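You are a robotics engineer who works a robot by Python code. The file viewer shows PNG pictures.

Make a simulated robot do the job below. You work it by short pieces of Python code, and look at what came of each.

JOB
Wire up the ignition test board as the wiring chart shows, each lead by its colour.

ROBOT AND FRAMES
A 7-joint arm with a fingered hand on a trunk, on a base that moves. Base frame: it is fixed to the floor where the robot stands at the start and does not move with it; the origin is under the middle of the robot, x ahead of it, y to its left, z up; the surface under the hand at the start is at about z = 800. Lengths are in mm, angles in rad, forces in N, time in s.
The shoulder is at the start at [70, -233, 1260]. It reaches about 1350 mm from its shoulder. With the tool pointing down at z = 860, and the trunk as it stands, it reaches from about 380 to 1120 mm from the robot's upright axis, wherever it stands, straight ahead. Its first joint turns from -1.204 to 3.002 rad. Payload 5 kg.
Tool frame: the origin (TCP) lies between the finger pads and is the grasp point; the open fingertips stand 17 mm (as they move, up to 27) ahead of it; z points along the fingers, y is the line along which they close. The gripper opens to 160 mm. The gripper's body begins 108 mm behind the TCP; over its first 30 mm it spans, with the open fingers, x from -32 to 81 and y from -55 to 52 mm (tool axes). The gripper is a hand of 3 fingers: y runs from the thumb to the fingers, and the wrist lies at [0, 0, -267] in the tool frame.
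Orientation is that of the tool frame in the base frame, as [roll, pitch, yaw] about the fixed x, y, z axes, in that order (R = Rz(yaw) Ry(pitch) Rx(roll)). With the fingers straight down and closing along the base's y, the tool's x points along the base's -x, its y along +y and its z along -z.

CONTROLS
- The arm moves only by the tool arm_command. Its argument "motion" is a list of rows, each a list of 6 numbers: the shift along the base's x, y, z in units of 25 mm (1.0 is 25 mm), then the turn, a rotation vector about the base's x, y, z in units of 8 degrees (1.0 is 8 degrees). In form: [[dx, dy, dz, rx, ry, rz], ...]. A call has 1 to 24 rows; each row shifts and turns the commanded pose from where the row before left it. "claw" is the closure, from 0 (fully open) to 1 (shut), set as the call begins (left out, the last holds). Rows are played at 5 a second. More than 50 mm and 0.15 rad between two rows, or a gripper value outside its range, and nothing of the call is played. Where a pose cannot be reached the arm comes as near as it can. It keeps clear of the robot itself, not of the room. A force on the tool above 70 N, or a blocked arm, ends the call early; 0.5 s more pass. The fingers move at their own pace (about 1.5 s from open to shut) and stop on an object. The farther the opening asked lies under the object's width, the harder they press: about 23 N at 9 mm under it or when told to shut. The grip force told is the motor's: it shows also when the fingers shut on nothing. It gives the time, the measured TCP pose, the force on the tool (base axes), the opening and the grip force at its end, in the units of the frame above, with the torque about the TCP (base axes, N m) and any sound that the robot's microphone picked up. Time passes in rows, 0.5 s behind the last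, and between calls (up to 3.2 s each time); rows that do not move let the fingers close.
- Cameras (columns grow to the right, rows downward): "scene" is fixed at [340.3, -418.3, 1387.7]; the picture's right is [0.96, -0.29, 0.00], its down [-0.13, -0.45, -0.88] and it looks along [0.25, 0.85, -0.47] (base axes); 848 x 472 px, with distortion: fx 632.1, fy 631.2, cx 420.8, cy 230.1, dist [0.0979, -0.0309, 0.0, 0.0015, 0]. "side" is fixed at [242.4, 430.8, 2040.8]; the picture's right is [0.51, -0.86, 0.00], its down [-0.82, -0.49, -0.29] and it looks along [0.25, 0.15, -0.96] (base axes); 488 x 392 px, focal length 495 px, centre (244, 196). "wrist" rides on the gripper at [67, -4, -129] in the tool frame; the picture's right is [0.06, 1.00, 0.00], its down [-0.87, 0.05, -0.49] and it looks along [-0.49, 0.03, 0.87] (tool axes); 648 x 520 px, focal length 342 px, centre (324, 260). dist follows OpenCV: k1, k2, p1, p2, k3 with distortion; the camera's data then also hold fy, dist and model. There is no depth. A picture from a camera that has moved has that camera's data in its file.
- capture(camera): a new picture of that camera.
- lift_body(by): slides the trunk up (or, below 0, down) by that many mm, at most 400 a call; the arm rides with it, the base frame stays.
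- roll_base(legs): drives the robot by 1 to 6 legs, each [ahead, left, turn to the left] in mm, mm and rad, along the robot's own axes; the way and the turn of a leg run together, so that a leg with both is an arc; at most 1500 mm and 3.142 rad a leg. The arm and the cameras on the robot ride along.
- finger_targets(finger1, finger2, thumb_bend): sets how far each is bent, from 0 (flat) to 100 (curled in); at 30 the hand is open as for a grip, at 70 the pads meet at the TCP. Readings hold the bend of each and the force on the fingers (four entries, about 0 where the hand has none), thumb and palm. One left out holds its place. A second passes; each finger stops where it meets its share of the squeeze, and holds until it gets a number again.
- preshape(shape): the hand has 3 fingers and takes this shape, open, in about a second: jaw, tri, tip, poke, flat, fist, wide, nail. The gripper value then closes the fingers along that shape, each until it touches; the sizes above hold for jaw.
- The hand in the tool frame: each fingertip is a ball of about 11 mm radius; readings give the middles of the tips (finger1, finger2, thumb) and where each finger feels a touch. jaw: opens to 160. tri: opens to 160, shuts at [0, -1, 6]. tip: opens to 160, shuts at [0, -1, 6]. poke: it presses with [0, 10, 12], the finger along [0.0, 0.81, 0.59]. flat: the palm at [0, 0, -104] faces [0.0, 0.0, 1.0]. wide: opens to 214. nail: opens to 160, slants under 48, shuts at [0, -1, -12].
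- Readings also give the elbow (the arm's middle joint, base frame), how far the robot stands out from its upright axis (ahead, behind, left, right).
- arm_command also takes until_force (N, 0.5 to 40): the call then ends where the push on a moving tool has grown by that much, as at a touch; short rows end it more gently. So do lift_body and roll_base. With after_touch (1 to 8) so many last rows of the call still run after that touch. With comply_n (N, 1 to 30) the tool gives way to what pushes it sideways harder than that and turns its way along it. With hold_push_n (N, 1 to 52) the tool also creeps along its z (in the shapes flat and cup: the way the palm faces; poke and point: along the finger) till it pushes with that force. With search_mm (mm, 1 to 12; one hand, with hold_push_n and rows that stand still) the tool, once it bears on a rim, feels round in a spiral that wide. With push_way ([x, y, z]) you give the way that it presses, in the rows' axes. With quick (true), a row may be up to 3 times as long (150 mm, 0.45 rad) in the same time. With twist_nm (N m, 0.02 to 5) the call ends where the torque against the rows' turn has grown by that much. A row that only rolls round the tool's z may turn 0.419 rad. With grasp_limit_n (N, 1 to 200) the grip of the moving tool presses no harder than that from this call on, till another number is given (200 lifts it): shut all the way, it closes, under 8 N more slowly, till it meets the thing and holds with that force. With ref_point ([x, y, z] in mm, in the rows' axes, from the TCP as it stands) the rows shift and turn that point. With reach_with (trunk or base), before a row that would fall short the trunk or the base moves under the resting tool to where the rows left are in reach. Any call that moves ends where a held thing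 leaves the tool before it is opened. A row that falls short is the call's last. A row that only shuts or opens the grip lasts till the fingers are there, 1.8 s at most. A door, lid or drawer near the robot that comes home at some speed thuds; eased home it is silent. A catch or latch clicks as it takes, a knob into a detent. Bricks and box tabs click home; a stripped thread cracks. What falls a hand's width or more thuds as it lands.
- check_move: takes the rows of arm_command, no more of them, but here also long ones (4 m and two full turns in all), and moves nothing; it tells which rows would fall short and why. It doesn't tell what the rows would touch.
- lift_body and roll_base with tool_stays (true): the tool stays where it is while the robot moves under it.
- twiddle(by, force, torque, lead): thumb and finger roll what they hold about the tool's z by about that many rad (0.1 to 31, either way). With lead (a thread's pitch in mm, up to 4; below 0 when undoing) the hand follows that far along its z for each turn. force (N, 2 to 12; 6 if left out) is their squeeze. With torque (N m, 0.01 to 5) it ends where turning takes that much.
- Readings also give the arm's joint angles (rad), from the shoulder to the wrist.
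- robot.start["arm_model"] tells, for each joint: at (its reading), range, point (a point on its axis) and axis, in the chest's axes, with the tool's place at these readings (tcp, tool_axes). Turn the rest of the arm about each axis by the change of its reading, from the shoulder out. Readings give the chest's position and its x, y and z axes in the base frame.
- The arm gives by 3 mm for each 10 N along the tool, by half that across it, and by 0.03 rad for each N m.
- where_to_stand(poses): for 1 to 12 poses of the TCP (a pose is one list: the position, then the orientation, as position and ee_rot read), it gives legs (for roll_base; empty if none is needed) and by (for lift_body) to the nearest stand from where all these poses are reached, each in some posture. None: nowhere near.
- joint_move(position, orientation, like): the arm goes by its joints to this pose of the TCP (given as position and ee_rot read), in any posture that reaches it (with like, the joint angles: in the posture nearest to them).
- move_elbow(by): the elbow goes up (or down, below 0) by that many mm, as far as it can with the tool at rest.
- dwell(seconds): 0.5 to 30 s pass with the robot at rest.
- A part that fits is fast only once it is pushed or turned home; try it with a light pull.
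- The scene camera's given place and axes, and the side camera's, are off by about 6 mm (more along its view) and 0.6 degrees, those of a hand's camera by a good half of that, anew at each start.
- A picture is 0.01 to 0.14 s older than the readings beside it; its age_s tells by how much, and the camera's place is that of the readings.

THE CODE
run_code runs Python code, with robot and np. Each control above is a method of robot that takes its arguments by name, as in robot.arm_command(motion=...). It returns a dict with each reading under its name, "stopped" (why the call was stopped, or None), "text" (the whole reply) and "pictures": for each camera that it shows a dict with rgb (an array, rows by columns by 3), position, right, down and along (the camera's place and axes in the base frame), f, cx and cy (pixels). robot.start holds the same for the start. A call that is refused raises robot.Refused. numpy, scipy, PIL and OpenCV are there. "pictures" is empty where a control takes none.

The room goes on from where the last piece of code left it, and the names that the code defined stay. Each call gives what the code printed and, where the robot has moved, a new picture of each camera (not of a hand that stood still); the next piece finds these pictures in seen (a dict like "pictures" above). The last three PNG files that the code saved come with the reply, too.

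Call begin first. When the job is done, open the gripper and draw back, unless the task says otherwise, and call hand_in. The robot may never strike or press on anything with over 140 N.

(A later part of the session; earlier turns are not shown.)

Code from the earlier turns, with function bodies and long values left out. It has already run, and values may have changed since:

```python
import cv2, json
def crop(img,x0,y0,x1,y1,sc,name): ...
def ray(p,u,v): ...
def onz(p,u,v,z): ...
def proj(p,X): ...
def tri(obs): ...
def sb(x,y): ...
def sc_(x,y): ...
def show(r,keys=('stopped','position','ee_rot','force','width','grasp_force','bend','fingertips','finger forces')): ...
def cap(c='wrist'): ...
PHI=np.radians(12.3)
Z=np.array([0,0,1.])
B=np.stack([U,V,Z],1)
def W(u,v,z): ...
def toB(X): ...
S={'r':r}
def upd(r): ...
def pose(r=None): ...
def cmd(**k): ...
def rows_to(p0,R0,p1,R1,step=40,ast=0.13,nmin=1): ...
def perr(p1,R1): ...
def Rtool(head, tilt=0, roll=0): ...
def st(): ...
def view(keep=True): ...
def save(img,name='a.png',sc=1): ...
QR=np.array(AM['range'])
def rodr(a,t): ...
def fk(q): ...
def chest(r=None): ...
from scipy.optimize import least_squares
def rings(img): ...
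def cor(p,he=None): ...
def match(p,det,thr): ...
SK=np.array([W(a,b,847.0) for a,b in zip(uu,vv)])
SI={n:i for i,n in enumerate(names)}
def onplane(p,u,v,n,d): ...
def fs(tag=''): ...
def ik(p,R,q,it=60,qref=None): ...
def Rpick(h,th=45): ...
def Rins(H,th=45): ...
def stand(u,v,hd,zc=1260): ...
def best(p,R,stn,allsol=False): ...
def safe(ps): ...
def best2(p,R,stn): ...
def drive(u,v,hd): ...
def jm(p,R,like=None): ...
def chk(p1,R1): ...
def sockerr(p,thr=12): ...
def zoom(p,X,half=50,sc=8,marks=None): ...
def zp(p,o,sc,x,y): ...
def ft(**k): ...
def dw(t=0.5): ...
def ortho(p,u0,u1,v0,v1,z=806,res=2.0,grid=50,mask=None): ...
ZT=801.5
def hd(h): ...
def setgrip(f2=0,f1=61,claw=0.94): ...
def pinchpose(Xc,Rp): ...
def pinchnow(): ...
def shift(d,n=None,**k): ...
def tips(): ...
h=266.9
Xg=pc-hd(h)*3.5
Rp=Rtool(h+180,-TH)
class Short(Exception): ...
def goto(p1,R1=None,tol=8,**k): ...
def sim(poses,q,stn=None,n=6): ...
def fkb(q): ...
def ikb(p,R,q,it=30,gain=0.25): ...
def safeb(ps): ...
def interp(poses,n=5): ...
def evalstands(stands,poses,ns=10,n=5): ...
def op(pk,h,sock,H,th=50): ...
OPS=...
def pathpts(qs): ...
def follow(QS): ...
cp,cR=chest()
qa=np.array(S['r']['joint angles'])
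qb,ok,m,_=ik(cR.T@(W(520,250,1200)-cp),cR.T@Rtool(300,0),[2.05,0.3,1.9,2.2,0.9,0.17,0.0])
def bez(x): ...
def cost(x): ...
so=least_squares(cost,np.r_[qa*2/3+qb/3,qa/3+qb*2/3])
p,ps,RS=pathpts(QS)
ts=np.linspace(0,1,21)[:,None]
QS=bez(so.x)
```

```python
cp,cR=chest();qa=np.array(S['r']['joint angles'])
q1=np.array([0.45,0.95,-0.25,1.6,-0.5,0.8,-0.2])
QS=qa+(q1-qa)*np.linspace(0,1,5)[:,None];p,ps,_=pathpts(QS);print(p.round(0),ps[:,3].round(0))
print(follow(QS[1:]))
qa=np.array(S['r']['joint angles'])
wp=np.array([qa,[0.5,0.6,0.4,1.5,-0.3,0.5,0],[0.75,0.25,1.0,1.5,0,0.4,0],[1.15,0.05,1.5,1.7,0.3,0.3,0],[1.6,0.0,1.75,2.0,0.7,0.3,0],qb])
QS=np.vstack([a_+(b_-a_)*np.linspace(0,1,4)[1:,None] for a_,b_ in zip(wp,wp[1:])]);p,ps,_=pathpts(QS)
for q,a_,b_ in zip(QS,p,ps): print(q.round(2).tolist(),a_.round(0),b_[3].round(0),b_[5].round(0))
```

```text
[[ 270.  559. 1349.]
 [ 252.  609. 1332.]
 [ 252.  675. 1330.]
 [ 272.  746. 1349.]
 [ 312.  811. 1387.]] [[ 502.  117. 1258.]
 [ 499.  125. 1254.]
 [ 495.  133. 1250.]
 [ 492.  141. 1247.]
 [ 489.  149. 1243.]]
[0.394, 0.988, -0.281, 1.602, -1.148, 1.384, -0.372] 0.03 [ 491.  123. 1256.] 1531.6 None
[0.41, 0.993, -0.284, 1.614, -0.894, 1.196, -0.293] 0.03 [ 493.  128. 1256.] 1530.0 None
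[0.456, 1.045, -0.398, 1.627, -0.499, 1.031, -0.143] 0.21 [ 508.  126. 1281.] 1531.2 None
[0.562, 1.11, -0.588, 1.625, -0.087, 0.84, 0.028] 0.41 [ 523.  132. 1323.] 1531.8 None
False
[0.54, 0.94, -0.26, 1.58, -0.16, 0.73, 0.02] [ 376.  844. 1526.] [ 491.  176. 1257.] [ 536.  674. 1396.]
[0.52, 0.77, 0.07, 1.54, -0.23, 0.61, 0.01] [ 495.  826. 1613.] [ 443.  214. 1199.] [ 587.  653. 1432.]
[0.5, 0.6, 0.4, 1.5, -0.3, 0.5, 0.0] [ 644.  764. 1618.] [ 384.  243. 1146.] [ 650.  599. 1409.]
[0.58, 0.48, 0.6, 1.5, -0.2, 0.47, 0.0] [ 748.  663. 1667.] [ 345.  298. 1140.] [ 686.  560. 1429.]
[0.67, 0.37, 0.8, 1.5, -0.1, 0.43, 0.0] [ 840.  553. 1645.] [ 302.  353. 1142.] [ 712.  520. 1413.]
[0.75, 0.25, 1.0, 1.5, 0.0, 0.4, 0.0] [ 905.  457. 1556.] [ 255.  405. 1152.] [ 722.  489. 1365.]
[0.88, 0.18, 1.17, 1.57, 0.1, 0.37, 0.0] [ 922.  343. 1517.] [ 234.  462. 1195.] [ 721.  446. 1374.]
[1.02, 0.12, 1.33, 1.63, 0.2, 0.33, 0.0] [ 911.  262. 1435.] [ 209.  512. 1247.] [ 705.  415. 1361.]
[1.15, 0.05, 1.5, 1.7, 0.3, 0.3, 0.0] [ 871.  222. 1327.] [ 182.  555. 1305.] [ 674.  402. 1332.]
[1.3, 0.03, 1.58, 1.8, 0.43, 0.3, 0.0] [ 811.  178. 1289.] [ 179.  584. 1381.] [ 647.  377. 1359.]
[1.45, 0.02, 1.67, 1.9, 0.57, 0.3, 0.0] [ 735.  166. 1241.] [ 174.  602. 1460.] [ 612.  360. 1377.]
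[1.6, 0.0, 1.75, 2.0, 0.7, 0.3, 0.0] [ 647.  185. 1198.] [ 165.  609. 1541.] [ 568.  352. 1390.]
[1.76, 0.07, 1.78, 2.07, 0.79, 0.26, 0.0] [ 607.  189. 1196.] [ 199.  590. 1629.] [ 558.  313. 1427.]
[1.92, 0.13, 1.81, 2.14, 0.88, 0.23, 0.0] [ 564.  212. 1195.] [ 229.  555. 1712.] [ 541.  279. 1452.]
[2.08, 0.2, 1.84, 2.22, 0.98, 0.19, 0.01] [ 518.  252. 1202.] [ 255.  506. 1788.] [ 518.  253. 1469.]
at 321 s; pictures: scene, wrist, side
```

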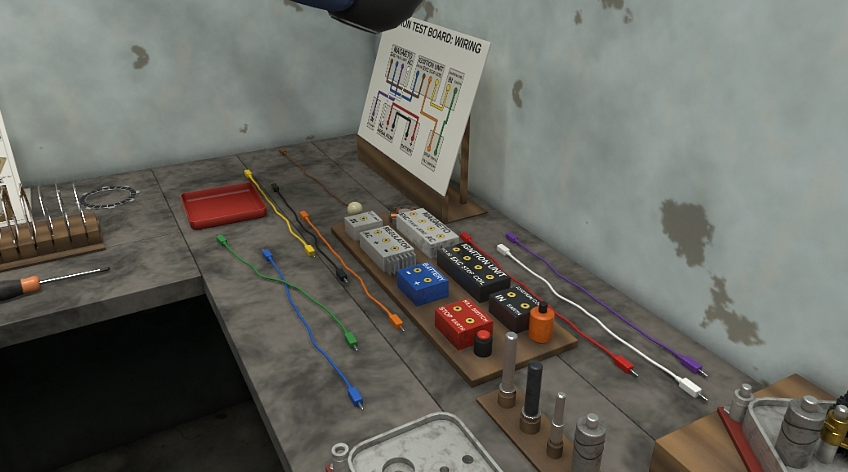

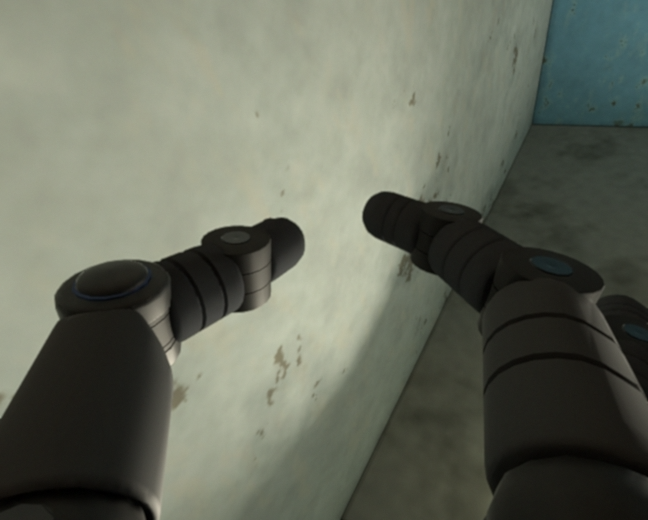

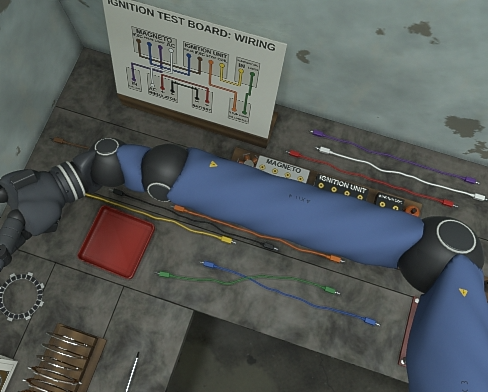

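```python
cp,cR=chest();qa=np.array(S['r']['joint angles'])
N_=22
def mk(x): return np.vstack([qa,x.reshape(-1,7),qb])
def cost(x):
    qs=mk(x);p,ps,R=pathpts(qs);w=np.r_[0,0.2,np.ones(N_-2)]
    return np.r_[np.maximum(0,p[:,2]-ps[:,3,2]+0)*w/15,np.maximum(0,1130-ps[:,3:,2]).ravel()/15,np.maximum(0,1090-p[:,2])/15,np.maximum(0,p[:,0]-680)/15,np.maximum(0,p[:,1]-750)*w/15,np.maximum(0,ps[:,:,0]-720).ravel()/15,
      np.maximum(0,QR[:,0]+.2-qs).ravel()*20,np.maximum(0,qs-QR[:,1]+.2).ravel()*20,np.maximum(0,np.abs(qs[:,5])-1.2)*20,np.diff(qs,axis=0).ravel()*4,np.diff(qs,2,axis=0).ravel()*6]
x0=(qa+(qb-qa)*np.linspace(0,1,N_)[1:-1,None]).ravel()
so=least_squares(cost,x0,max_nfev=80);QS=mk(so.x);p,ps,RS=pathpts(QS)
for q,a_,b_ in zip(QS,p,ps): print(q.round(2).tolist(),a_.round(0),b_[3].round(0),b_[5].round(0))
```

```text
[0.56, 1.11, -0.59, 1.62, -0.09, 0.84, 0.03] [ 312.  806. 1389.] [ 531.  129. 1318.] [ 517.  649. 1320.]
[0.46, 1.36, -0.51, 1.76, -0.04, 0.89, 0.03] [ 348.  712. 1441.] [ 565.   39. 1422.] [ 564.  559. 1409.]
[0.39, 1.59, -0.39, 1.89, 0.02, 0.94, 0.03] [ 326.  637. 1539.] [ 570.  -19. 1538.] [ 555.  501. 1539.]
[0.37, 1.79, -0.24, 2.02, 0.09, 0.98, 0.02] [ 254.  568. 1648.] [ 550.  -56. 1648.] [ 495.  460. 1683.]
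[0.38, 1.96, -0.06, 2.13, 0.18, 1.02, 0.02] [ 150.  493. 1741.] [ 514.  -85. 1740.] [ 395.  414. 1814.]
[0.42, 2.1, 0.14, 2.22, 0.27, 1.05, 0.02] [  39.  403. 1807.] [ 469. -117. 1806.] [ 274.  349. 1920.]
[0.49, 2.19, 0.36, 2.28, 0.38, 1.06, 0.02] [ -63.  298. 1844.] [ 426. -155. 1844.] [ 154.  255. 1993.]
[0.59, 2.25, 0.58, 2.31, 0.49, 1.07, 0.02] [-147.  183. 1853.] [ 392. -199. 1853.] [  48.  136. 2029.]
[0.7, 2.27, 0.79, 2.32, 0.59, 1.05, 0.02] [-206.   63. 1837.] [ 373. -241. 1836.] [ -29.    2. 2026.]
[0.82, 2.23, 0.98, 2.32, 0.68, 1.02, 0.02] [-236.  -56. 1794.] [ 379. -273. 1793.] [ -65. -132. 1984.]
[0.95, 2.13, 1.13, 2.32, 0.75, 0.98, 0.02] [-233. -164. 1733.] [ 408. -281. 1732.] [ -55. -248. 1913.]
[1.07, 1.99, 1.24, 2.31, 0.79, 0.92, 0.02] [-199. -256. 1664.] [ 455. -257. 1664.] [  -6. -335. 1830.]
[1.19, 1.82, 1.32, 2.31, 0.83, 0.85, 0.02] [-141. -330. 1592.] [ 505. -198. 1601.] [  71. -388. 1743.]
[1.3, 1.63, 1.39, 2.3, 0.85, 0.78, 0.01] [ -63. -380. 1511.] [ 546. -116. 1554.] [ 160. -405. 1655.]
[1.41, 1.44, 1.45, 2.28, 0.87, 0.7, 0.01] [  28. -398. 1424.] [ 570.  -18. 1527.] [ 249. -388. 1572.]
[1.51, 1.26, 1.51, 2.27, 0.89, 0.63, 0.01] [ 126. -382. 1338.] [ 576.   86. 1523.] [ 333. -340. 1500.]
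[1.61, 1.07, 1.57, 2.26, 0.91, 0.55, 0.01] [ 223. -331. 1263.] [ 563.  188. 1539.] [ 407. -266. 1445.]
[1.71, 0.89, 1.62, 2.25, 0.92, 0.48, 0.01] [ 315. -250. 1204.] [ 532.  282. 1572.] [ 466. -174. 1410.]
[1.81, 0.72, 1.68, 2.24, 0.94, 0.41, 0.01] [ 395. -144. 1166.] [ 484.  363. 1619.] [ 508.  -69. 1396.]
[1.9, 0.54, 1.73, 2.23, 0.95, 0.33, 0.01] [ 458.  -20. 1153.] [ 420.  429. 1674.] [ 532.   40. 1403.]
[1.99, 0.37, 1.78, 2.22, 0.96, 0.26, 0.01] [ 501.  114. 1166.] [ 344.  476. 1732.] [ 536.  148. 1428.]
[2.08, 0.2, 1.84, 2.22, 0.98, 0.19, 0.01] [ 520.  251. 1203.] [ 257.  504. 1788.] [ 520.  251. 1470.]
at 321 s; pictures: none, as the robot has not moved
```

```python
def cost(x):
    qs=mk(x);p,ps,R=pathpts(qs);w=np.r_[0,0.2,np.ones(N_-2)]
    return np.r_[np.maximum(0,p[:,2]-ps[:,3,2]-20)*w/15,np.maximum(0,1060-ps[:,3:,2]).ravel()/15,np.maximum(0,1040-p[:,2])/15,np.maximum(0,p[:,0]-660)/15,np.maximum(0,p[:,1]-680)*w/15,np.maximum(0,ps[:,:,0]-700).ravel()/15,np.maximum(0,ps[:,:,2]-1800).ravel()/15,
      np.maximum(0,QR[:,0]+.2-qs).ravel()*20,np.maximum(0,qs-QR[:,1]+.2).ravel()*20,np.maximum(0,np.abs(qs[:,5])-1.2)*20,np.diff(qs,axis=0).ravel()*4,np.diff(qs,2,axis=0).ravel()*6]
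wp=np.array([qa,[0.4,0.9,-0.5,1.3,-0.8,0,0],[0.3,0.5,0.4,1.2,0,-1,0],[0.6,0.2,1.3,1.5,1,-0.8,0],[1.15,0.05,1.7,1.9,1,0,0],qb])
x0=np.array([np.interp(np.linspace(0,5,N_),range(6),wp[:,j]) for j in range(7)]).T[1:-1].ravel()
so=least_squares(cost,x0,max_nfev=100);QS=mk(so.x);p,ps,RS=pathpts(QS)
for q,a_,b_ in zip(QS,p,ps): print(q.round(2).tolist(),a_.round(0),b_[3].round(0),b_[5].round(0))
```

```text
[0.56, 1.11, -0.59, 1.62, -0.09, 0.84, 0.03] [ 312.  806. 1389.] [ 531.  129. 1318.] [ 517.  649. 1320.]
[0.28, 1.2, -0.66, 1.67, 0.05, 0.7, 0.03] [ 328.  740. 1176.] [ 535.   49. 1319.] [ 507.  543. 1159.]
[0.08, 1.25, -0.68, 1.7, 0.21, 0.52, 0.03] [ 363.  682. 1059.] [ 535.    2. 1330.] [ 501.  454. 1080.]
[-0.02, 1.25, -0.65, 1.71, 0.38, 0.32, 0.02] [ 427.  675. 1040.] [ 533.  -18. 1331.] [ 504.  421. 1065.]
[-0.08, 1.22, -0.59, 1.7, 0.55, 0.1, 0.02] [ 503.  680. 1054.] [ 524.  -28. 1313.] [ 504.  414. 1062.]
[-0.09, 1.15, -0.53, 1.69, 0.72, -0.11, 0.02] [ 579.  682. 1092.] [ 508.  -28. 1279.] [ 500.  428. 1072.]
[-0.03, 1.03, -0.45, 1.69, 0.86, -0.31, 0.02] [ 636.  681. 1136.] [ 479.   -8. 1223.] [ 484.  466. 1092.]
[0.05, 0.86, -0.39, 1.68, 0.99, -0.5, 0.02] [ 660.  679. 1141.] [ 431.   33. 1155.] [ 452.  515. 1107.]
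[0.14, 0.68, -0.31, 1.64, 1.1, -0.66, 0.02] [ 661.  679. 1108.] [ 367.   92. 1094.] [ 420.  564. 1117.]
[0.24, 0.51, -0.19, 1.59, 1.2, -0.8, 0.02] [ 661.  680. 1078.] [ 303.  161. 1058.] [ 412.  609. 1142.]
[0.35, 0.35, -0.01, 1.54, 1.27, -0.88, 0.02] [ 664.  683. 1068.] [ 243.  237. 1047.] [ 428.  639. 1183.]
[0.45, 0.19, 0.21, 1.55, 1.28, -0.88, 0.02] [ 663.  684. 1072.] [ 181.  309. 1052.] [ 446.  646. 1223.]
[0.56, 0.05, 0.42, 1.59, 1.27, -0.82, 0.02] [ 660.  680. 1093.] [ 124.  377. 1075.] [ 456.  641. 1260.]
[0.69, -0.06, 0.62, 1.64, 1.27, -0.73, 0.01] [ 660.  666. 1124.] [  80.  443. 1118.] [ 463.  627. 1300.]
[0.83, -0.15, 0.81, 1.71, 1.27, -0.63, 0.01] [ 660.  636. 1153.] [  49.  501. 1176.] [ 470.  605. 1337.]
[0.99, -0.2, 0.99, 1.79, 1.27, -0.52, 0.01] [ 660.  588. 1176.] [  35.  550. 1243.] [ 479.  572. 1371.]
[1.15, -0.21, 1.16, 1.86, 1.26, -0.4, 0.01] [ 661.  526. 1197.] [  41.  587. 1320.] [ 493.  527. 1404.]
[1.33, -0.17, 1.32, 1.94, 1.24, -0.28, 0.01] [ 661.  456. 1219.] [  67.  613. 1407.] [ 510.  474. 1438.]
[1.51, -0.1, 1.46, 2.01, 1.18, -0.16, 0.01] [ 658.  379. 1237.] [ 110.  620. 1503.] [ 529.  410. 1469.]
[1.7, -0.01, 1.59, 2.08, 1.12, -0.04, 0.01] [ 636.  310. 1238.] [ 161.  605. 1604.] [ 539.  345. 1485.]
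[1.89, 0.09, 1.71, 2.15, 1.05, 0.07, 0.01] [ 589.  264. 1223.] [ 211.  565. 1701.] [ 536.  288. 1484.]
[2.08, 0.2, 1.84, 2.22, 0.98, 0.19, 0.01] [ 520.  251. 1203.] [ 257.  504. 1788.] [ 520.  251. 1470.]
at 321 s; pictures: none, as the robot has not moved
```

```python
follow(QS[1:])
```

```text
[0.257, 1.197, -0.63, 1.686, 0.047, 0.695, 0.019] 0.03 [ 526.   46. 1320.] 1531.3 None
[0.077, 1.255, -0.682, 1.712, 0.216, 0.518, 0.023] 0.01 [ 528.    2. 1335.] 1531.1 None
[-0.038, 1.258, -0.637, 1.717, 0.384, 0.321, 0.026] 0.02 [ 525.  -18. 1334.] 1531.1 None
[-0.105, 1.22, -0.565, 1.712, 0.548, 0.106, 0.021] 0.03 [ 512.  -31. 1318.] 1531.1 None
[-0.115, 1.152, -0.492, 1.71, 0.703, -0.113, 0.021] 0.04 [ 501.  -31. 1281.] 1529.7 None
[-0.049, 1.033, -0.44, 1.703, 0.864, -0.316, 0.019] 0.02 [ 473.  -11. 1228.] 1531.3 None
[0.311, 1.086, -0.913, 1.662, 1.234, -0.693, 0.183] 0.53 [ 502.   76. 1268.] 1531.9 None
at 332 s; pictures: scene, wrist, side
```

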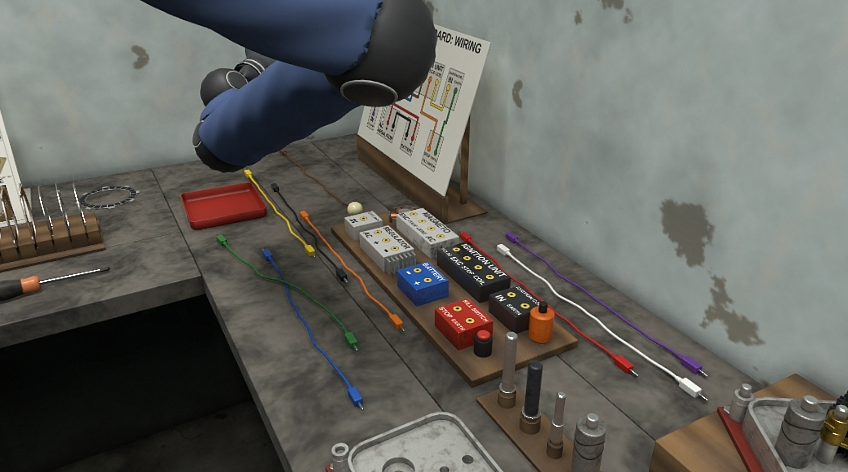

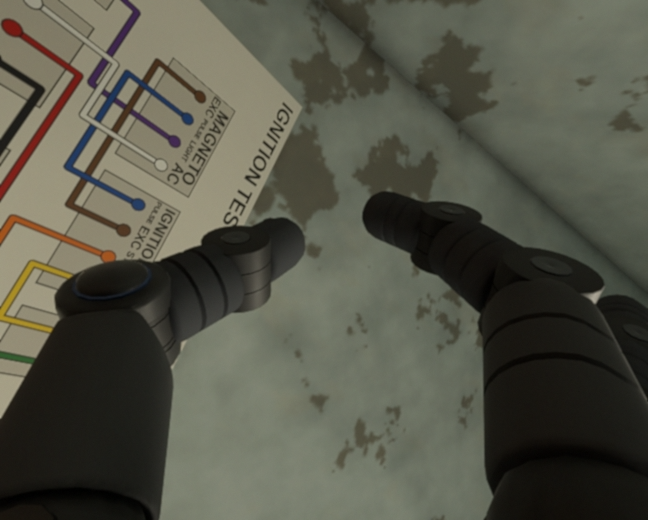

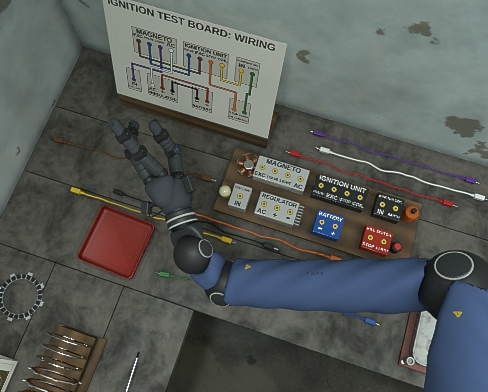

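```python
def evalfam(stands,poses,n=4,q7=-2.6):
    sds=np.array([[-0.5,2.05,-0.9,1.6,-0.9,0.4,q7],[0.6,2.05,-1.9,1.8,0.5,0.1,q7]]);ns=2
    cp=np.repeat([stand(*s_)[0] for s_ in stands],ns,0);cR=np.repeat([stand(*s_)[1] for s_ in stands],ns,0)
    q=np.tile(sds,(len(stands),1));M=np.full(len(cp),9.);Q=[]
    for i,(p,R) in enumerate(interp(poses,n)):
        q,m,ps=ikb(np.einsum('nji,nj->ni',cR,p-cp),cR.transpose(0,2,1)@R,q,40 if i==0 else 10)
        m=np.where(safeb((cp[:,None]+np.einsum('nij,nkj->nki',cR,ps))@B),m,-1)
        m=np.minimum(m,q[:,1]-1.57+0.1)
        M=np.minimum(M,m);Q.append(q)
    M=M.reshape(-1,ns);j=M.argmax(1);Q=np.array(Q).reshape(len(Q),-1,ns,7)
    return M.max(1),Q[:,np.arange(len(stands)),j]
stands=[(u,v,h_,z) for u in (-120,-240,-360,-480) for v in (180,30,-120,-270) for h_ in (90,100,110,120,130) for z in (1150,1280,1400,1530)]
RES={k:evalfam(stands,o,4,-2.6 if k[0]=='R' else 0.5)[0] for k,o in OPS.items()}
for k in OPS:
    print(k,[(stands[i],round(float(RES[k][i]),2)) for i in np.argsort(-RES[k])[:6]])
A_=np.array([RES[k] for k in OPS])
for i in np.argsort(-np.clip(A_,-0.3,0.3).sum(0))[:10]: print(stands[i],A_[:,i].round(2).tolist())
```

```text
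R90 [((-240, -120, 100, 1280), 0.26), ((-480, -120, 110, 1150), 0.25), ((-240, 30, 90, 1280), 0.25), ((-360, 30, 90, 1280), 0.25), ((-480, 30, 100, 1150), 0.23), ((-120, -270, 110, 1280), 0.19)]
R70 [((-240, 180, 90, 1280), 0.11), ((-360, 180, 100, 1280), 0.11), ((-120, 180, 90, 1280), 0.1), ((-120, 30, 100, 1280), 0.1), ((-480, 180, 100, 1150), 0.08), ((-360, 180, 100, 1150), 0.06)]
R70b [((-120, 180, 100, 1280), 0.07), ((-240, 180, 100, 1150), 0.02), ((-240, 30, 120, 1150), 0.01), ((-120, -120, 130, 1150), 0.01), ((-240, 180, 110, 1150), 0.01), ((-240, 180, 110, 1280), 0.01)]
R70c [((-240, -120, 110, 1280), 0.31), ((-120, 30, 100, 1400), 0.27), ((-240, 30, 100, 1280), 0.25), ((-120, 180, 90, 1280), 0.25), ((-120, -270, 120, 1280), 0.25), ((-120, -120, 110, 1400), 0.24)]
L [((-360, -120, 100, 1280), 0.43), ((-240, -270, 110, 1280), 0.42), ((-120, -270, 110, 1280), 0.41), ((-480, 180, 90, 1280), 0.41), ((-360, 30, 90, 1280), 0.4), ((-240, -270, 130, 1280), 0.38)]
Lb [((-120, -120, 130, 1280), 0.38), ((-120, 180, 90, 1280), 0.34), ((-240, 180, 100, 1280), 0.33), ((-240, 180, 110, 1280), 0.33), ((-120, 180, 100, 1400), 0.31), ((-120, 30, 110, 1280), 0.31)]
Lc [((-360, -120, 120, 1150), 0.36), ((-240, 180, 90, 1280), 0.34), ((-360, 180, 100, 1150), 0.33), ((-120, -120, 110, 1280), 0.33), ((-360, 30, 110, 1150), 0.32), ((-240, 30, 100, 1280), 0.3)]
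(-120, 30, 100, 1280) [0.05, 0.1, -1.0, 0.23, 0.16, 0.23, 0.29]
(-120, 180, 90, 1280) [0.04, 0.1, -1.0, 0.25, 0.09, 0.34, 0.25]
(-240, 180, 90, 1280) [0.11, 0.11, -1.0, 0.19, 0.19, 0.14, 0.34]
(-360, 180, 100, 1150) [0.12, 0.06, -1.0, 0.15, 0.14, 0.2, 0.33]
(-360, 30, 110, 1150) [0.06, 0.03, -1.0, 0.13, 0.17, 0.14, 0.32]
(-360, 180, 90, 1150) [0.12, 0.03, -1.0, 0.2, 0.11, 0.04, 0.21]
(-240, 30, 100, 1280) [0.1, 0.01, -1.0, 0.25, 0.22, -1.0, 0.3]
(-240, 180, 100, 1280) [-1.0, 0.04, -1.0, 0.05, 0.25, 0.33, 0.22]
(-240, -120, 110, 1150) [0.03, 0.01, -1.0, 0.13, 0.08, 0.06, 0.25]
(-240, 180, 100, 1150) [0.02, -1.0, 0.02, 0.14, 0.07, 0.15, 0.14]
at 332 s; pictures: none, as the robot has not moved
```

```python
cp,cR=chest();qa=np.array(S['r']['joint angles'])
qb,ok,m,_=ik(cR.T@(W(600,250,1100)-cp),cR.T@Rtool(300,0),[0.1,2.0,-1.4,2.0,-0.3,0.2,0]);print(qb.round(2).tolist(),ok)
N_=10
def cost(x):
    qs=mk(x);p,ps,R=pathpts(qs)
    return np.r_[np.maximum(0,1120-ps[:,3:,2]).ravel()/15,np.maximum(0,1100-p[:,2])/15,np.maximum(0,p[:,0]-660)/15,np.maximum(0,ps[:,:,0]-700).ravel()/15,np.diff(qs,axis=0).ravel()*4,np.diff(qs,2,axis=0).ravel()*6]
so=least_squares(cost,(qa+(qb-qa)*np.linspace(0,1,N_)[1:-1,None]).ravel(),max_nfev=100);QS=mk(so.x);p,ps,RS=pathpts(QS)
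print(p.round(0))
if p[:,2].min()>1060 and p[:,0].max()<700: follow(QS[1:])
st()
```

```text
[0.18, 2.02, -0.87, 2.0, -0.8, 0.15, -0.48] True
[[ 658.  674. 1147.]
 [ 660.  704. 1199.]
 [ 652.  718. 1217.]
 [ 640.  715. 1212.]
 [ 630.  692. 1190.]
 [ 624.  647. 1161.]
 [ 621.  578. 1133.]
 [ 621.  488. 1111.]
 [ 616.  378. 1100.]
 [ 600.  250. 1100.]]
[0.346, 1.225, -0.934, 1.721, 1.028, -0.609, 0.117] 0.04 [ 530.   58. 1336.] 1531.8 None
[0.291, 1.328, -0.845, 1.766, 0.785, -0.51, 0.03] 0.03 [ 547.   27. 1381.] 1528.1 None
[0.307, 1.44, -0.869, 1.796, 0.569, -0.412, -0.042] 0.01 [ 555.    8. 1439.] 1528.1 None
[0.316, 1.55, -0.878, 1.834, 0.339, -0.326, -0.11] 0.02 [ 561.  -15. 1497.] 1528.1 None
[0.305, 1.653, -0.876, 1.864, 0.12, -0.225, -0.19] 0.03 [ 559.  -32. 1554.] 1528.2 None
[0.278, 1.758, -0.855, 1.901, -0.113, -0.138, -0.26] 0.01 [ 551.  -44. 1609.] 1528.2 None
[0.253, 1.859, -0.857, 1.934, -0.328, -0.04, -0.337] 0.02 [ 537.  -56. 1663.] 1528.6 None
[0.229, 1.944, -0.866, 1.967, -0.562, 0.052, -0.414] 0.01 [ 523.  -59. 1710.] 1531.4 None
[0.187, 2.037, -0.888, 2.012, -0.775, 0.15, -0.48] 0.03 [ 505.  -55. 1754.] 1528.8 None
tcpB [ 601.   250.2 1100.1] zB [0.0, 0.01, -1.0] xB [0.5, -0.87, -0.01] F [0.8, 0.6, 0.4] w 32.5 g 0.1 q [0.187, 2.037, -0.888, 2.012, -0.775, 0.15, -0.48] elb [ 505.2  -55.3 1754.4] None
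at 343 s; pictures: scene, wrist, side
```

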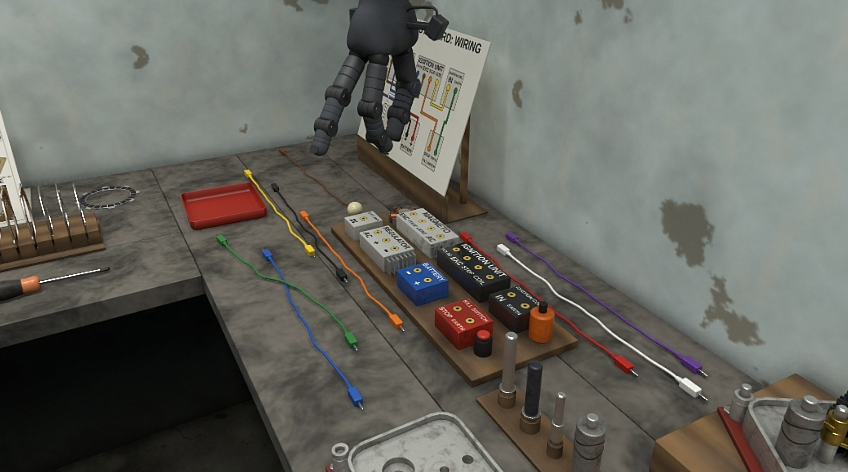

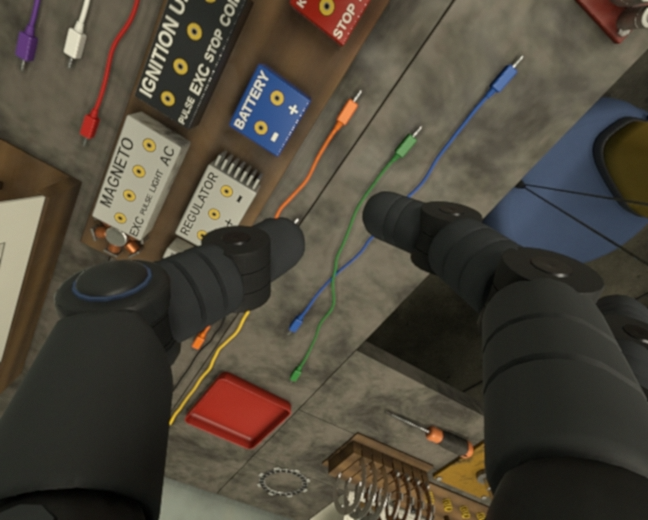

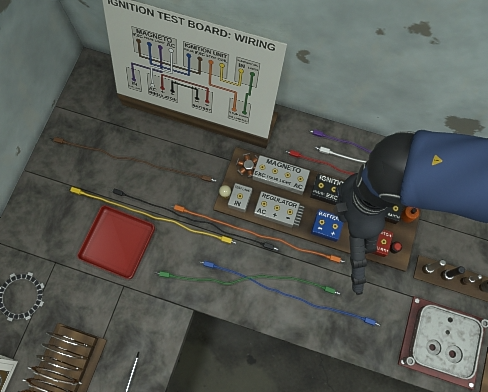

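```python
def curstand():
    r=S['r'];x,y,h=r['robot x, y, heading'];b=toB([x,y,0]);return (b[0],b[1],np.degrees(h-PHI),r['chest position'][2])
GRID=[(u,v,h_,z) for u in (-120,-240,-360) for v in (170,70,-30,-130,-230) for h_ in (80,90,100,110,120,130,140) for z in (1180,1280,1380,1480)]
def plan(poses,q7,top=4,n=3):
    cs=curstand();stands=[cs]+GRID
    M,Q=evalfam(stands,poses,n,q7)
    d=np.array([np.hypot(s_[0]-cs[0],s_[1]-cs[1])/4000+abs(s_[2]-cs[2])/600+abs(s_[3]-cs[3])/6000 for s_ in stands])
    o=np.argsort(-(np.minimum(M,0.55)-d))
    print('now %.2f;'%M[0],[(np.round(stands[i]).tolist(),round(float(M[i]),2)) for i in o[:top]])
    return stands[o[0]],M[0],M[o[0]],Q[:,o[0]]
def tostand(sn):
    p0,R0=pose()
    x,y,h=S['r']['robot x, y, heading']; t=W(sn[0],sn[1],0)[:2]-[x,y]; dh=float(np.radians(sn[2])+PHI-h)
    c_,s_=np.cos(h),np.sin(h);legs=[]
    if np.linalg.norm(t)>15: legs.append([float(c_*t[0]+s_*t[1]),float(-s_*t[0]+c_*t[1]),0])
    if abs(dh)>0.04:
        if dh>0 and legs:
            c_,s_=np.cos(h+dh),np.sin(h+dh);legs=[[0,0,dh],[float(c_*t[0]+s_*t[1]),float(-s_*t[0]+c_*t[1]),0]]
        else: legs.append([0,0,dh])
    dz=sn[3]-S['r']['chest position'][2]
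    if dz<-20:
        r=upd(robot.lift_body(by=float(dz),tool_stays=True))
        if r['stopped']: print('lift',r['stopped'])
    if legs:
        r=upd(robot.roll_base(legs=legs,tool_stays=True))
        if r['stopped']: print('roll',r['stopped'])
    if dz>20:
        r=upd(robot.lift_body(by=float(dz),tool_stays=True))
        if r['stopped']: print('lift',r['stopped'])
    print('stand',np.round(curstand()),'drift',np.round(perr(p0,R0),1),S['r']['joint angles'])
def chkp(poses):
    rows=[];p0,R0=pose()
    for p1,R1 in poses:
        rows+=rows_to(p0,R0,p1,R1,400,0.6);p0,R0=p1,R1
    t=robot.check_move(motion=rows)['text'];ok=t.startswith('every row is in reach')
    if not ok: print(len(rows),t)
    return ok
goto(W(600,250,1000),Rtool(350,0))
sn,*_=plan(OPS['R90'],-2.6); plan(OPS['R90'][:2],-2.6); plan(OPS['R90'][2:],-2.6)
tostand((-240,-60,100,1290))
goto(W(600,250,1000),Rtool(40,0)); st()
print(chkp([pinchpose(Xg+Z*80,Rp),pinchpose(Xg,Rp),pinchpose(Xg+Z*80,Rp),pinchpose(SK[SI['cE']]+Z*80,Rtool(90,40)),pinchpose(SK[SI['cE']]+Z*15,Rtool(90,40))]))
```

```text
now -1.00; [([-240, 70, 90, 1280], 0.23), ([-240, -30, 90, 1280], 0.23), ([-360, 70, 90, 1280], 0.24), ([-240, 70, 80, 1280], 0.19)]
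now -1.00; [([-360, 170, 110, 1280], 0.46), ([-240, 70, 120, 1280], 0.43), ([-360, 170, 120, 1180], 0.49), ([-240, -30, 130, 1280], 0.46)]
now 0.15; [([-240, 70, 80, 1280], 0.44), ([-240, -30, 80, 1280], 0.44), ([-360, -30, 80, 1280], 0.46), ([-360, 70, 80, 1280], 0.45)]
stand [-241.  -61.  100. 1291.] drift [3.3 0.4] [0.419, 2.402, -1.321, 1.995, -0.646, 0.415, -1.302]
tcpB [599.9 252.4 998.4] zB [0.01, 0.0, -1.0] xB [0.77, 0.64, 0.0] F [0.4, 0.2, 0.9] w 32.5 g 0.0 q [0.284, 2.424, -1.332, 2.0, -0.485, 0.431, -2.117] elb [ 385.2   19.3 1677.2] None
True
at 358 s; pictures: scene, wrist, side
```

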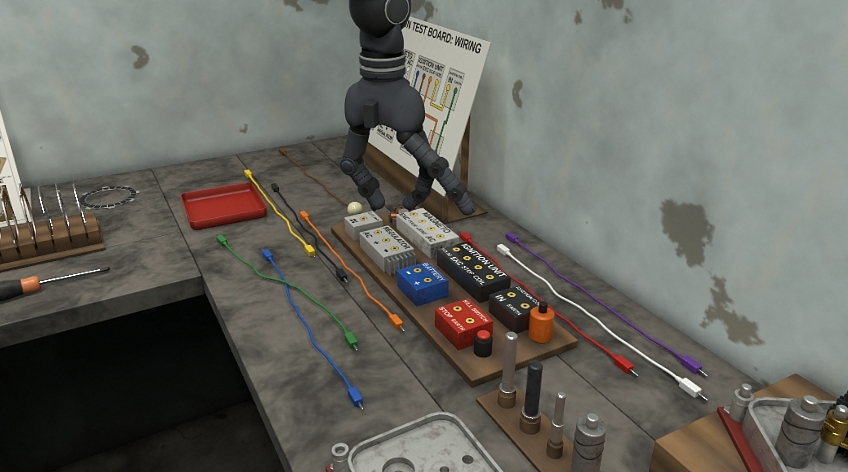

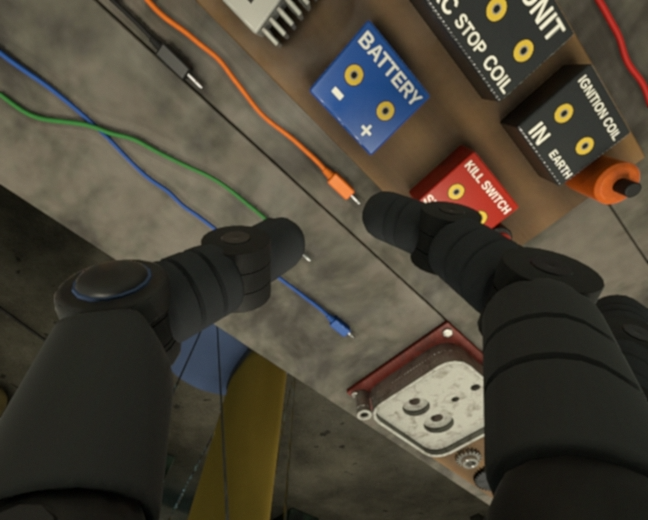

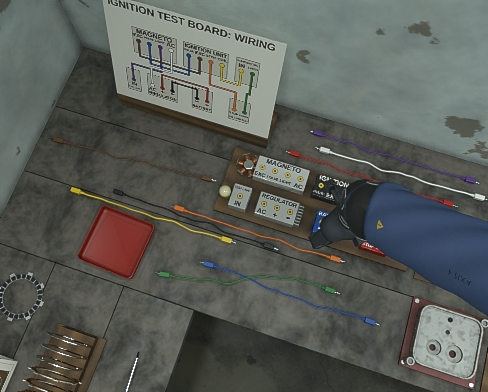

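```python
def plugpts(c,a,n,full=True):
    # wire model of a plug: centre c, pin direction a, side normal n
    m=np.cross(a,n);E=[]
    for i in(-1,1):
        for j in(-1,1):
            E.append((c+a*12.5+n*6*i+m*6*j,c-a*12.5+n*6*i+m*6*j))
            E.append((c+a*12.5*i+n*6*j+m*6,c+a*12.5*i+n*6*j-m*6)); E.append((c+a*12.5*i+m*6*j+n*6,c+a*12.5*i+m*6*j-n*6))
    E.append((c+a*12.5,c+a*26.5));E.append((c-a*12.5,c-a*22.5));return E
def zoomE(p,X,E=(),half=70,sc=7,marks=None,gain=1.0,cam=None):
    q=cam or (cor(p) if p['rgb'].shape[0]==520 else p)
    c0=proj(q,X)[0].round().astype(int); im=cv2.copyMakeBorder(p['rgb'],700,700,700,700,0)
    im=im[c0[1]+700-half:c0[1]+700+half,c0[0]+700-half:c0[0]+700+half]
    if gain!=1: im=(255*(im/255.)**(1/gain)).astype(np.uint8)
    im=cv2.resize(im,None,fx=sc,fy=sc,interpolation=cv2.INTER_CUBIC); o=c0-half
    f=lambda X:tuple(((proj(q,X)[0]-o+.5)*sc-.5).round().astype(int).tolist())
    for a_,b_ in E: cv2.line(im,f(a_),f(b_),(255,0,255),1,cv2.LINE_AA)
    for m in (marks if marks is not None else []): cv2.drawMarker(im,f(m),(0,255,255),cv2.MARKER_CROSS,12,1)
    return im,o
goto(*pinchpose(Xg+Z*80-Rp[:,1]*3,Rp)); st()
goto(*pinchpose(Xg+Z*8-Rp[:,1]*3,Rp),fix=2); st(); print(tips())
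p=view(False); pc0=W(512.6,209,ZT+6)
tp,tR=pose()
save(zoomE(p,Xg,plugpts(pc0,hd(h),Rp[:,1]),100,5,marks=tp+np.array(S['r']['fingertips'])@tR.T,gain=1.3)[0])
```

```text
tcpB [507.3 211.4 901. ] zB [-0.0, -0.77, -0.64] xB [0.49, 0.56, -0.67] F [0.4, 0.7, 0.0] w 32.5 g 0.2 q [-0.518, 2.159, -0.656, 1.894, -1.14, 0.574, -2.381] elb [ 419.2  304.2 1532. ] None
tcpB [508.2 212.1 829.7] zB [0.01, -0.77, -0.64] xB [0.48, 0.56, -0.67] F [0.0, 0.6, 0.1] w 32.5 g 0.1 q [-0.663, 2.056, -0.529, 1.82, -1.141, 0.511, -2.358] elb [ 444.4  312.3 1464. ] None
[[539.8 205.8 825.6]
 [611.  178.1 896.9]
 [492.7 212.9 820.7]]
at 362 s; pictures: scene, wrist, side, a.png
```

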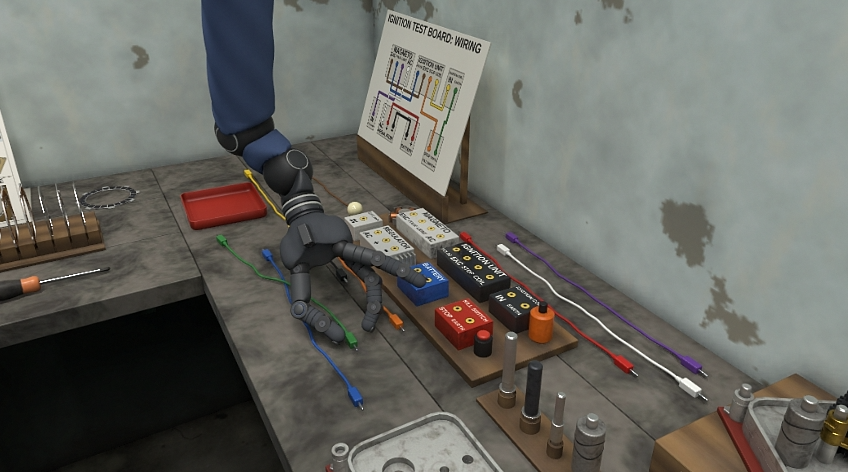

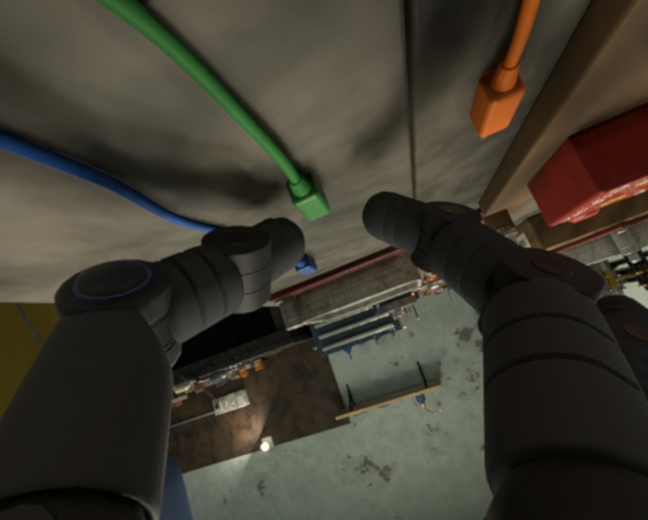

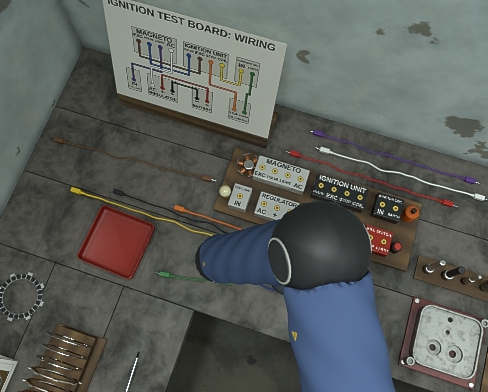

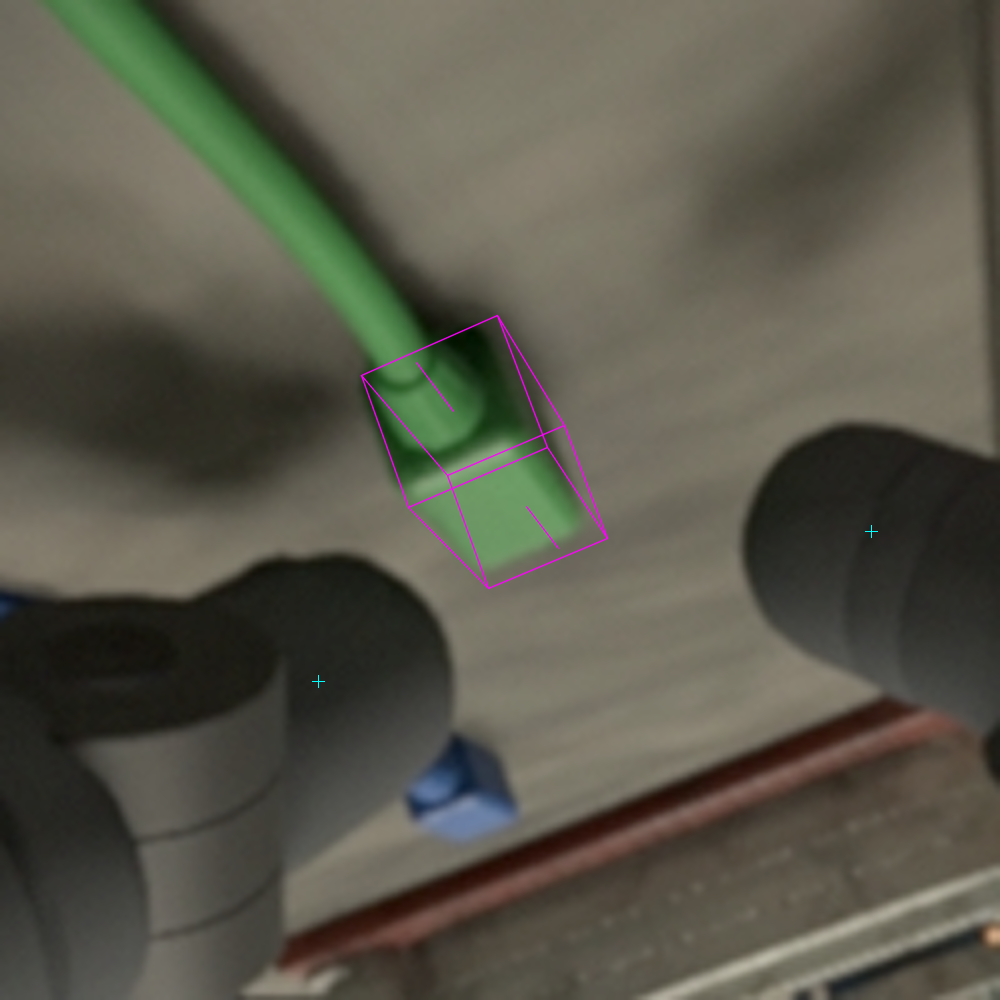

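```python
r=shift([0,0,-13],n=9,until_force=2); st(); print(tips(),r['finger forces'])
r=dw(); print(r['text'])
```

```text
tcpB [508.3 212.4 823.9] zB [0.01, -0.77, -0.64] xB [0.48, 0.56, -0.67] F [0.4, 0.3, -0.1] w 32.5 g 0.0 q [-0.675, 2.047, -0.515, 1.817, -1.141, 0.506, -2.354] elb [ 445.4  314.5 1460.3] stopped in row 7: the force on the tool changed by as much as was asked; the commanded pose now lies on the row's line, as far along as the tool got
[[539.9 206.2 819.8]
 [611.1 178.6 891.1]
 [494.  213.1 814.4]] [0.0, 0.1, 0.0, 0.1, 0.0, 0.0]
time: 364.3
position: [451.3, 315.9, 824.0]
ee_rot: [2.612, 0.734, 1.079]
force: [0.5, -0.3, -0.8]
mean force: [-0.21, 0.38, 0.31]
wrist_torque: [-0.03, 0.0, 0.01]
width: 32.5
grasp_force: 0.0
shape: fingers
bend: [61.0, 1.0, 68.0]
finger forces: [0.0, 0.0, 0.0, 0.1, 0.1, 0.0]
fingertips: [[14.5, 28.0, 7.7], [-14.6, 125.5, -16.2], [-0.3, -16.4, 5.3]]
joint angles: [-0.675, 2.047, -0.515, 1.817, -1.141, 0.506, -2.354]
elbow: [368.2, 402.2, 1460.3]
trunk travel left (down, up): [-682.0, 258.0]
robot x, y, heading: [-222.7, -110.9, 1.956]
stands out: [478.0, 280.0, 280.0, 895.0]
chest position: [-214.0, -103.7, 1291.7]
chest axes: [[-0.3827, 0.9239, -0.0022], [-0.9239, -0.3826, 0.0065], [0.0052, 0.0046, 1.0]]
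at 364 s; pictures: scene, wrist, side
```

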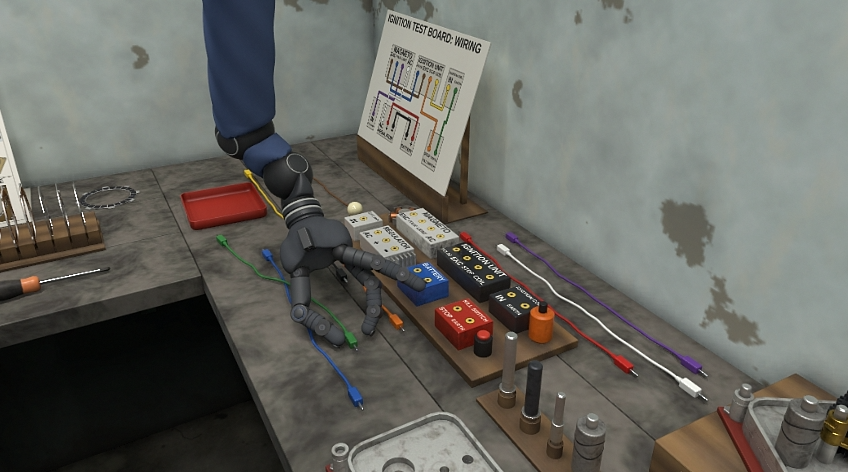

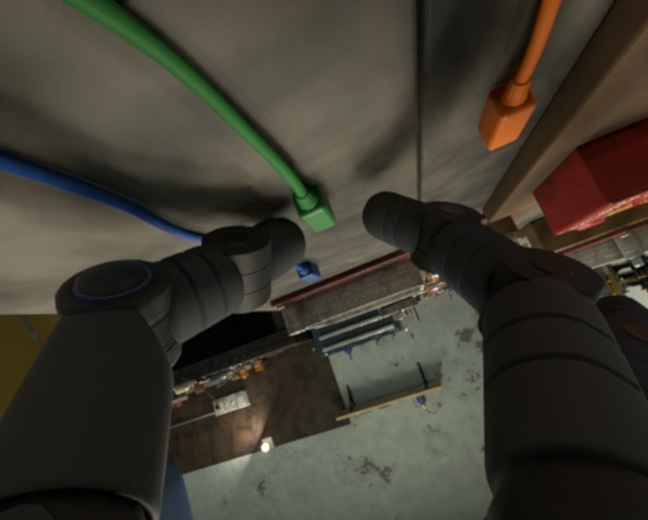

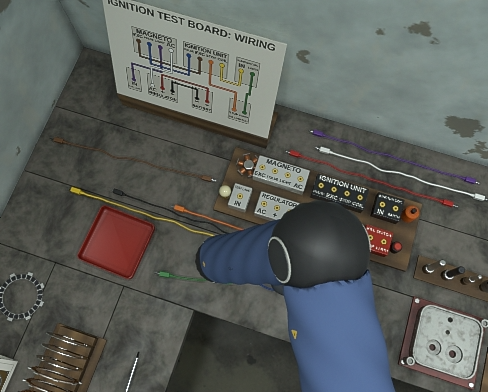

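```python
def step(d,hold=3,**k):
    return cmd(motion=[list(map(float,np.r_[np.array(d)/25,0,0,0]))]+[[0]*6]*hold,**k)
for i in range(5):
    r=step([0,0,-1]); print(toB(r['position']),tips()[2],r['fingertips'][2],r['mean force'],r['wrist_torque'],r['finger forces'])
    if r['mean force'][2]>5: break
print(r['text'])
p=view(False);tp,tR=pose()
save(zoomE(p,Xg,plugpts(pc0,hd(h),Rp[:,1]),100,5,marks=tp+np.array(S['r']['fingertips'])@tR.T,gain=1.3)[0])
```

```text
[505.3 212.3 822.8] [491.8 214.2 814.3] [0.3, -15.6, 3.9] [-0.54, -0.01, 2.5] [-0.04, 0.01, -0.02] [0.0, 0.0, 0.0, 0.0, 2.4, 0.0]
[505.4 213.4 822.1] [492.5 214.6 813.9] [0.0, -14.7, 4.3] [-0.26, -0.7, 2.85] [-0.06, 0.07, 0.0] [0.1, 0.0, 0.0, 0.0, 3.1, 0.1]
[507.1 213.5 822.7] [494.2 214.7 814.5] [0.0, -14.7, 4.3] [-2.24, -0.87, 5.83] [-0.03, 0.13, 0.0] [0.1, 0.0, 0.0, 0.0, 6.3, 0.1]
time: 366.9
position: [450.0, 316.6, 822.7]
ee_rot: [2.618, 0.735, 1.08]
force: [-3.5, -0.1, 6.1]
mean force: [-2.24, -0.87, 5.83]
wrist_torque: [-0.03, 0.13, 0.0]
width: 31.1
grasp_force: 3.0
shape: fingers
bend: [61.0, 1.0, 68.0]
finger forces: [0.1, 0.0, 0.0, 0.0, 6.3, 0.1]
fingertips: [[14.5, 28.0, 7.7], [-14.6, 125.5, -16.2], [0.0, -14.7, 4.3]]
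touch: [-, -, [7.2, -16.9, 18.3]]
joint angles: [-0.677, 2.044, -0.513, 1.812, -1.14, 0.506, -2.358]
elbow: [371.0, 400.9, 1459.8]
joints allow a turn about the tool's z of: [5.411, -0.698]
trunk travel left (down, up): [-682.0, 258.0]
robot x, y, heading: [-222.7, -110.9, 1.956]
stands out: [478.0, 280.0, 280.0, 895.0]
chest position: [-215.5, -104.9, 1291.8]
chest axes: [[-0.3827, 0.9239, -0.0021], [-0.9238, -0.3827, 0.0058], [0.0046, 0.0042, 1.0]]
at 367 s; pictures: scene, wrist, side, a.png
```

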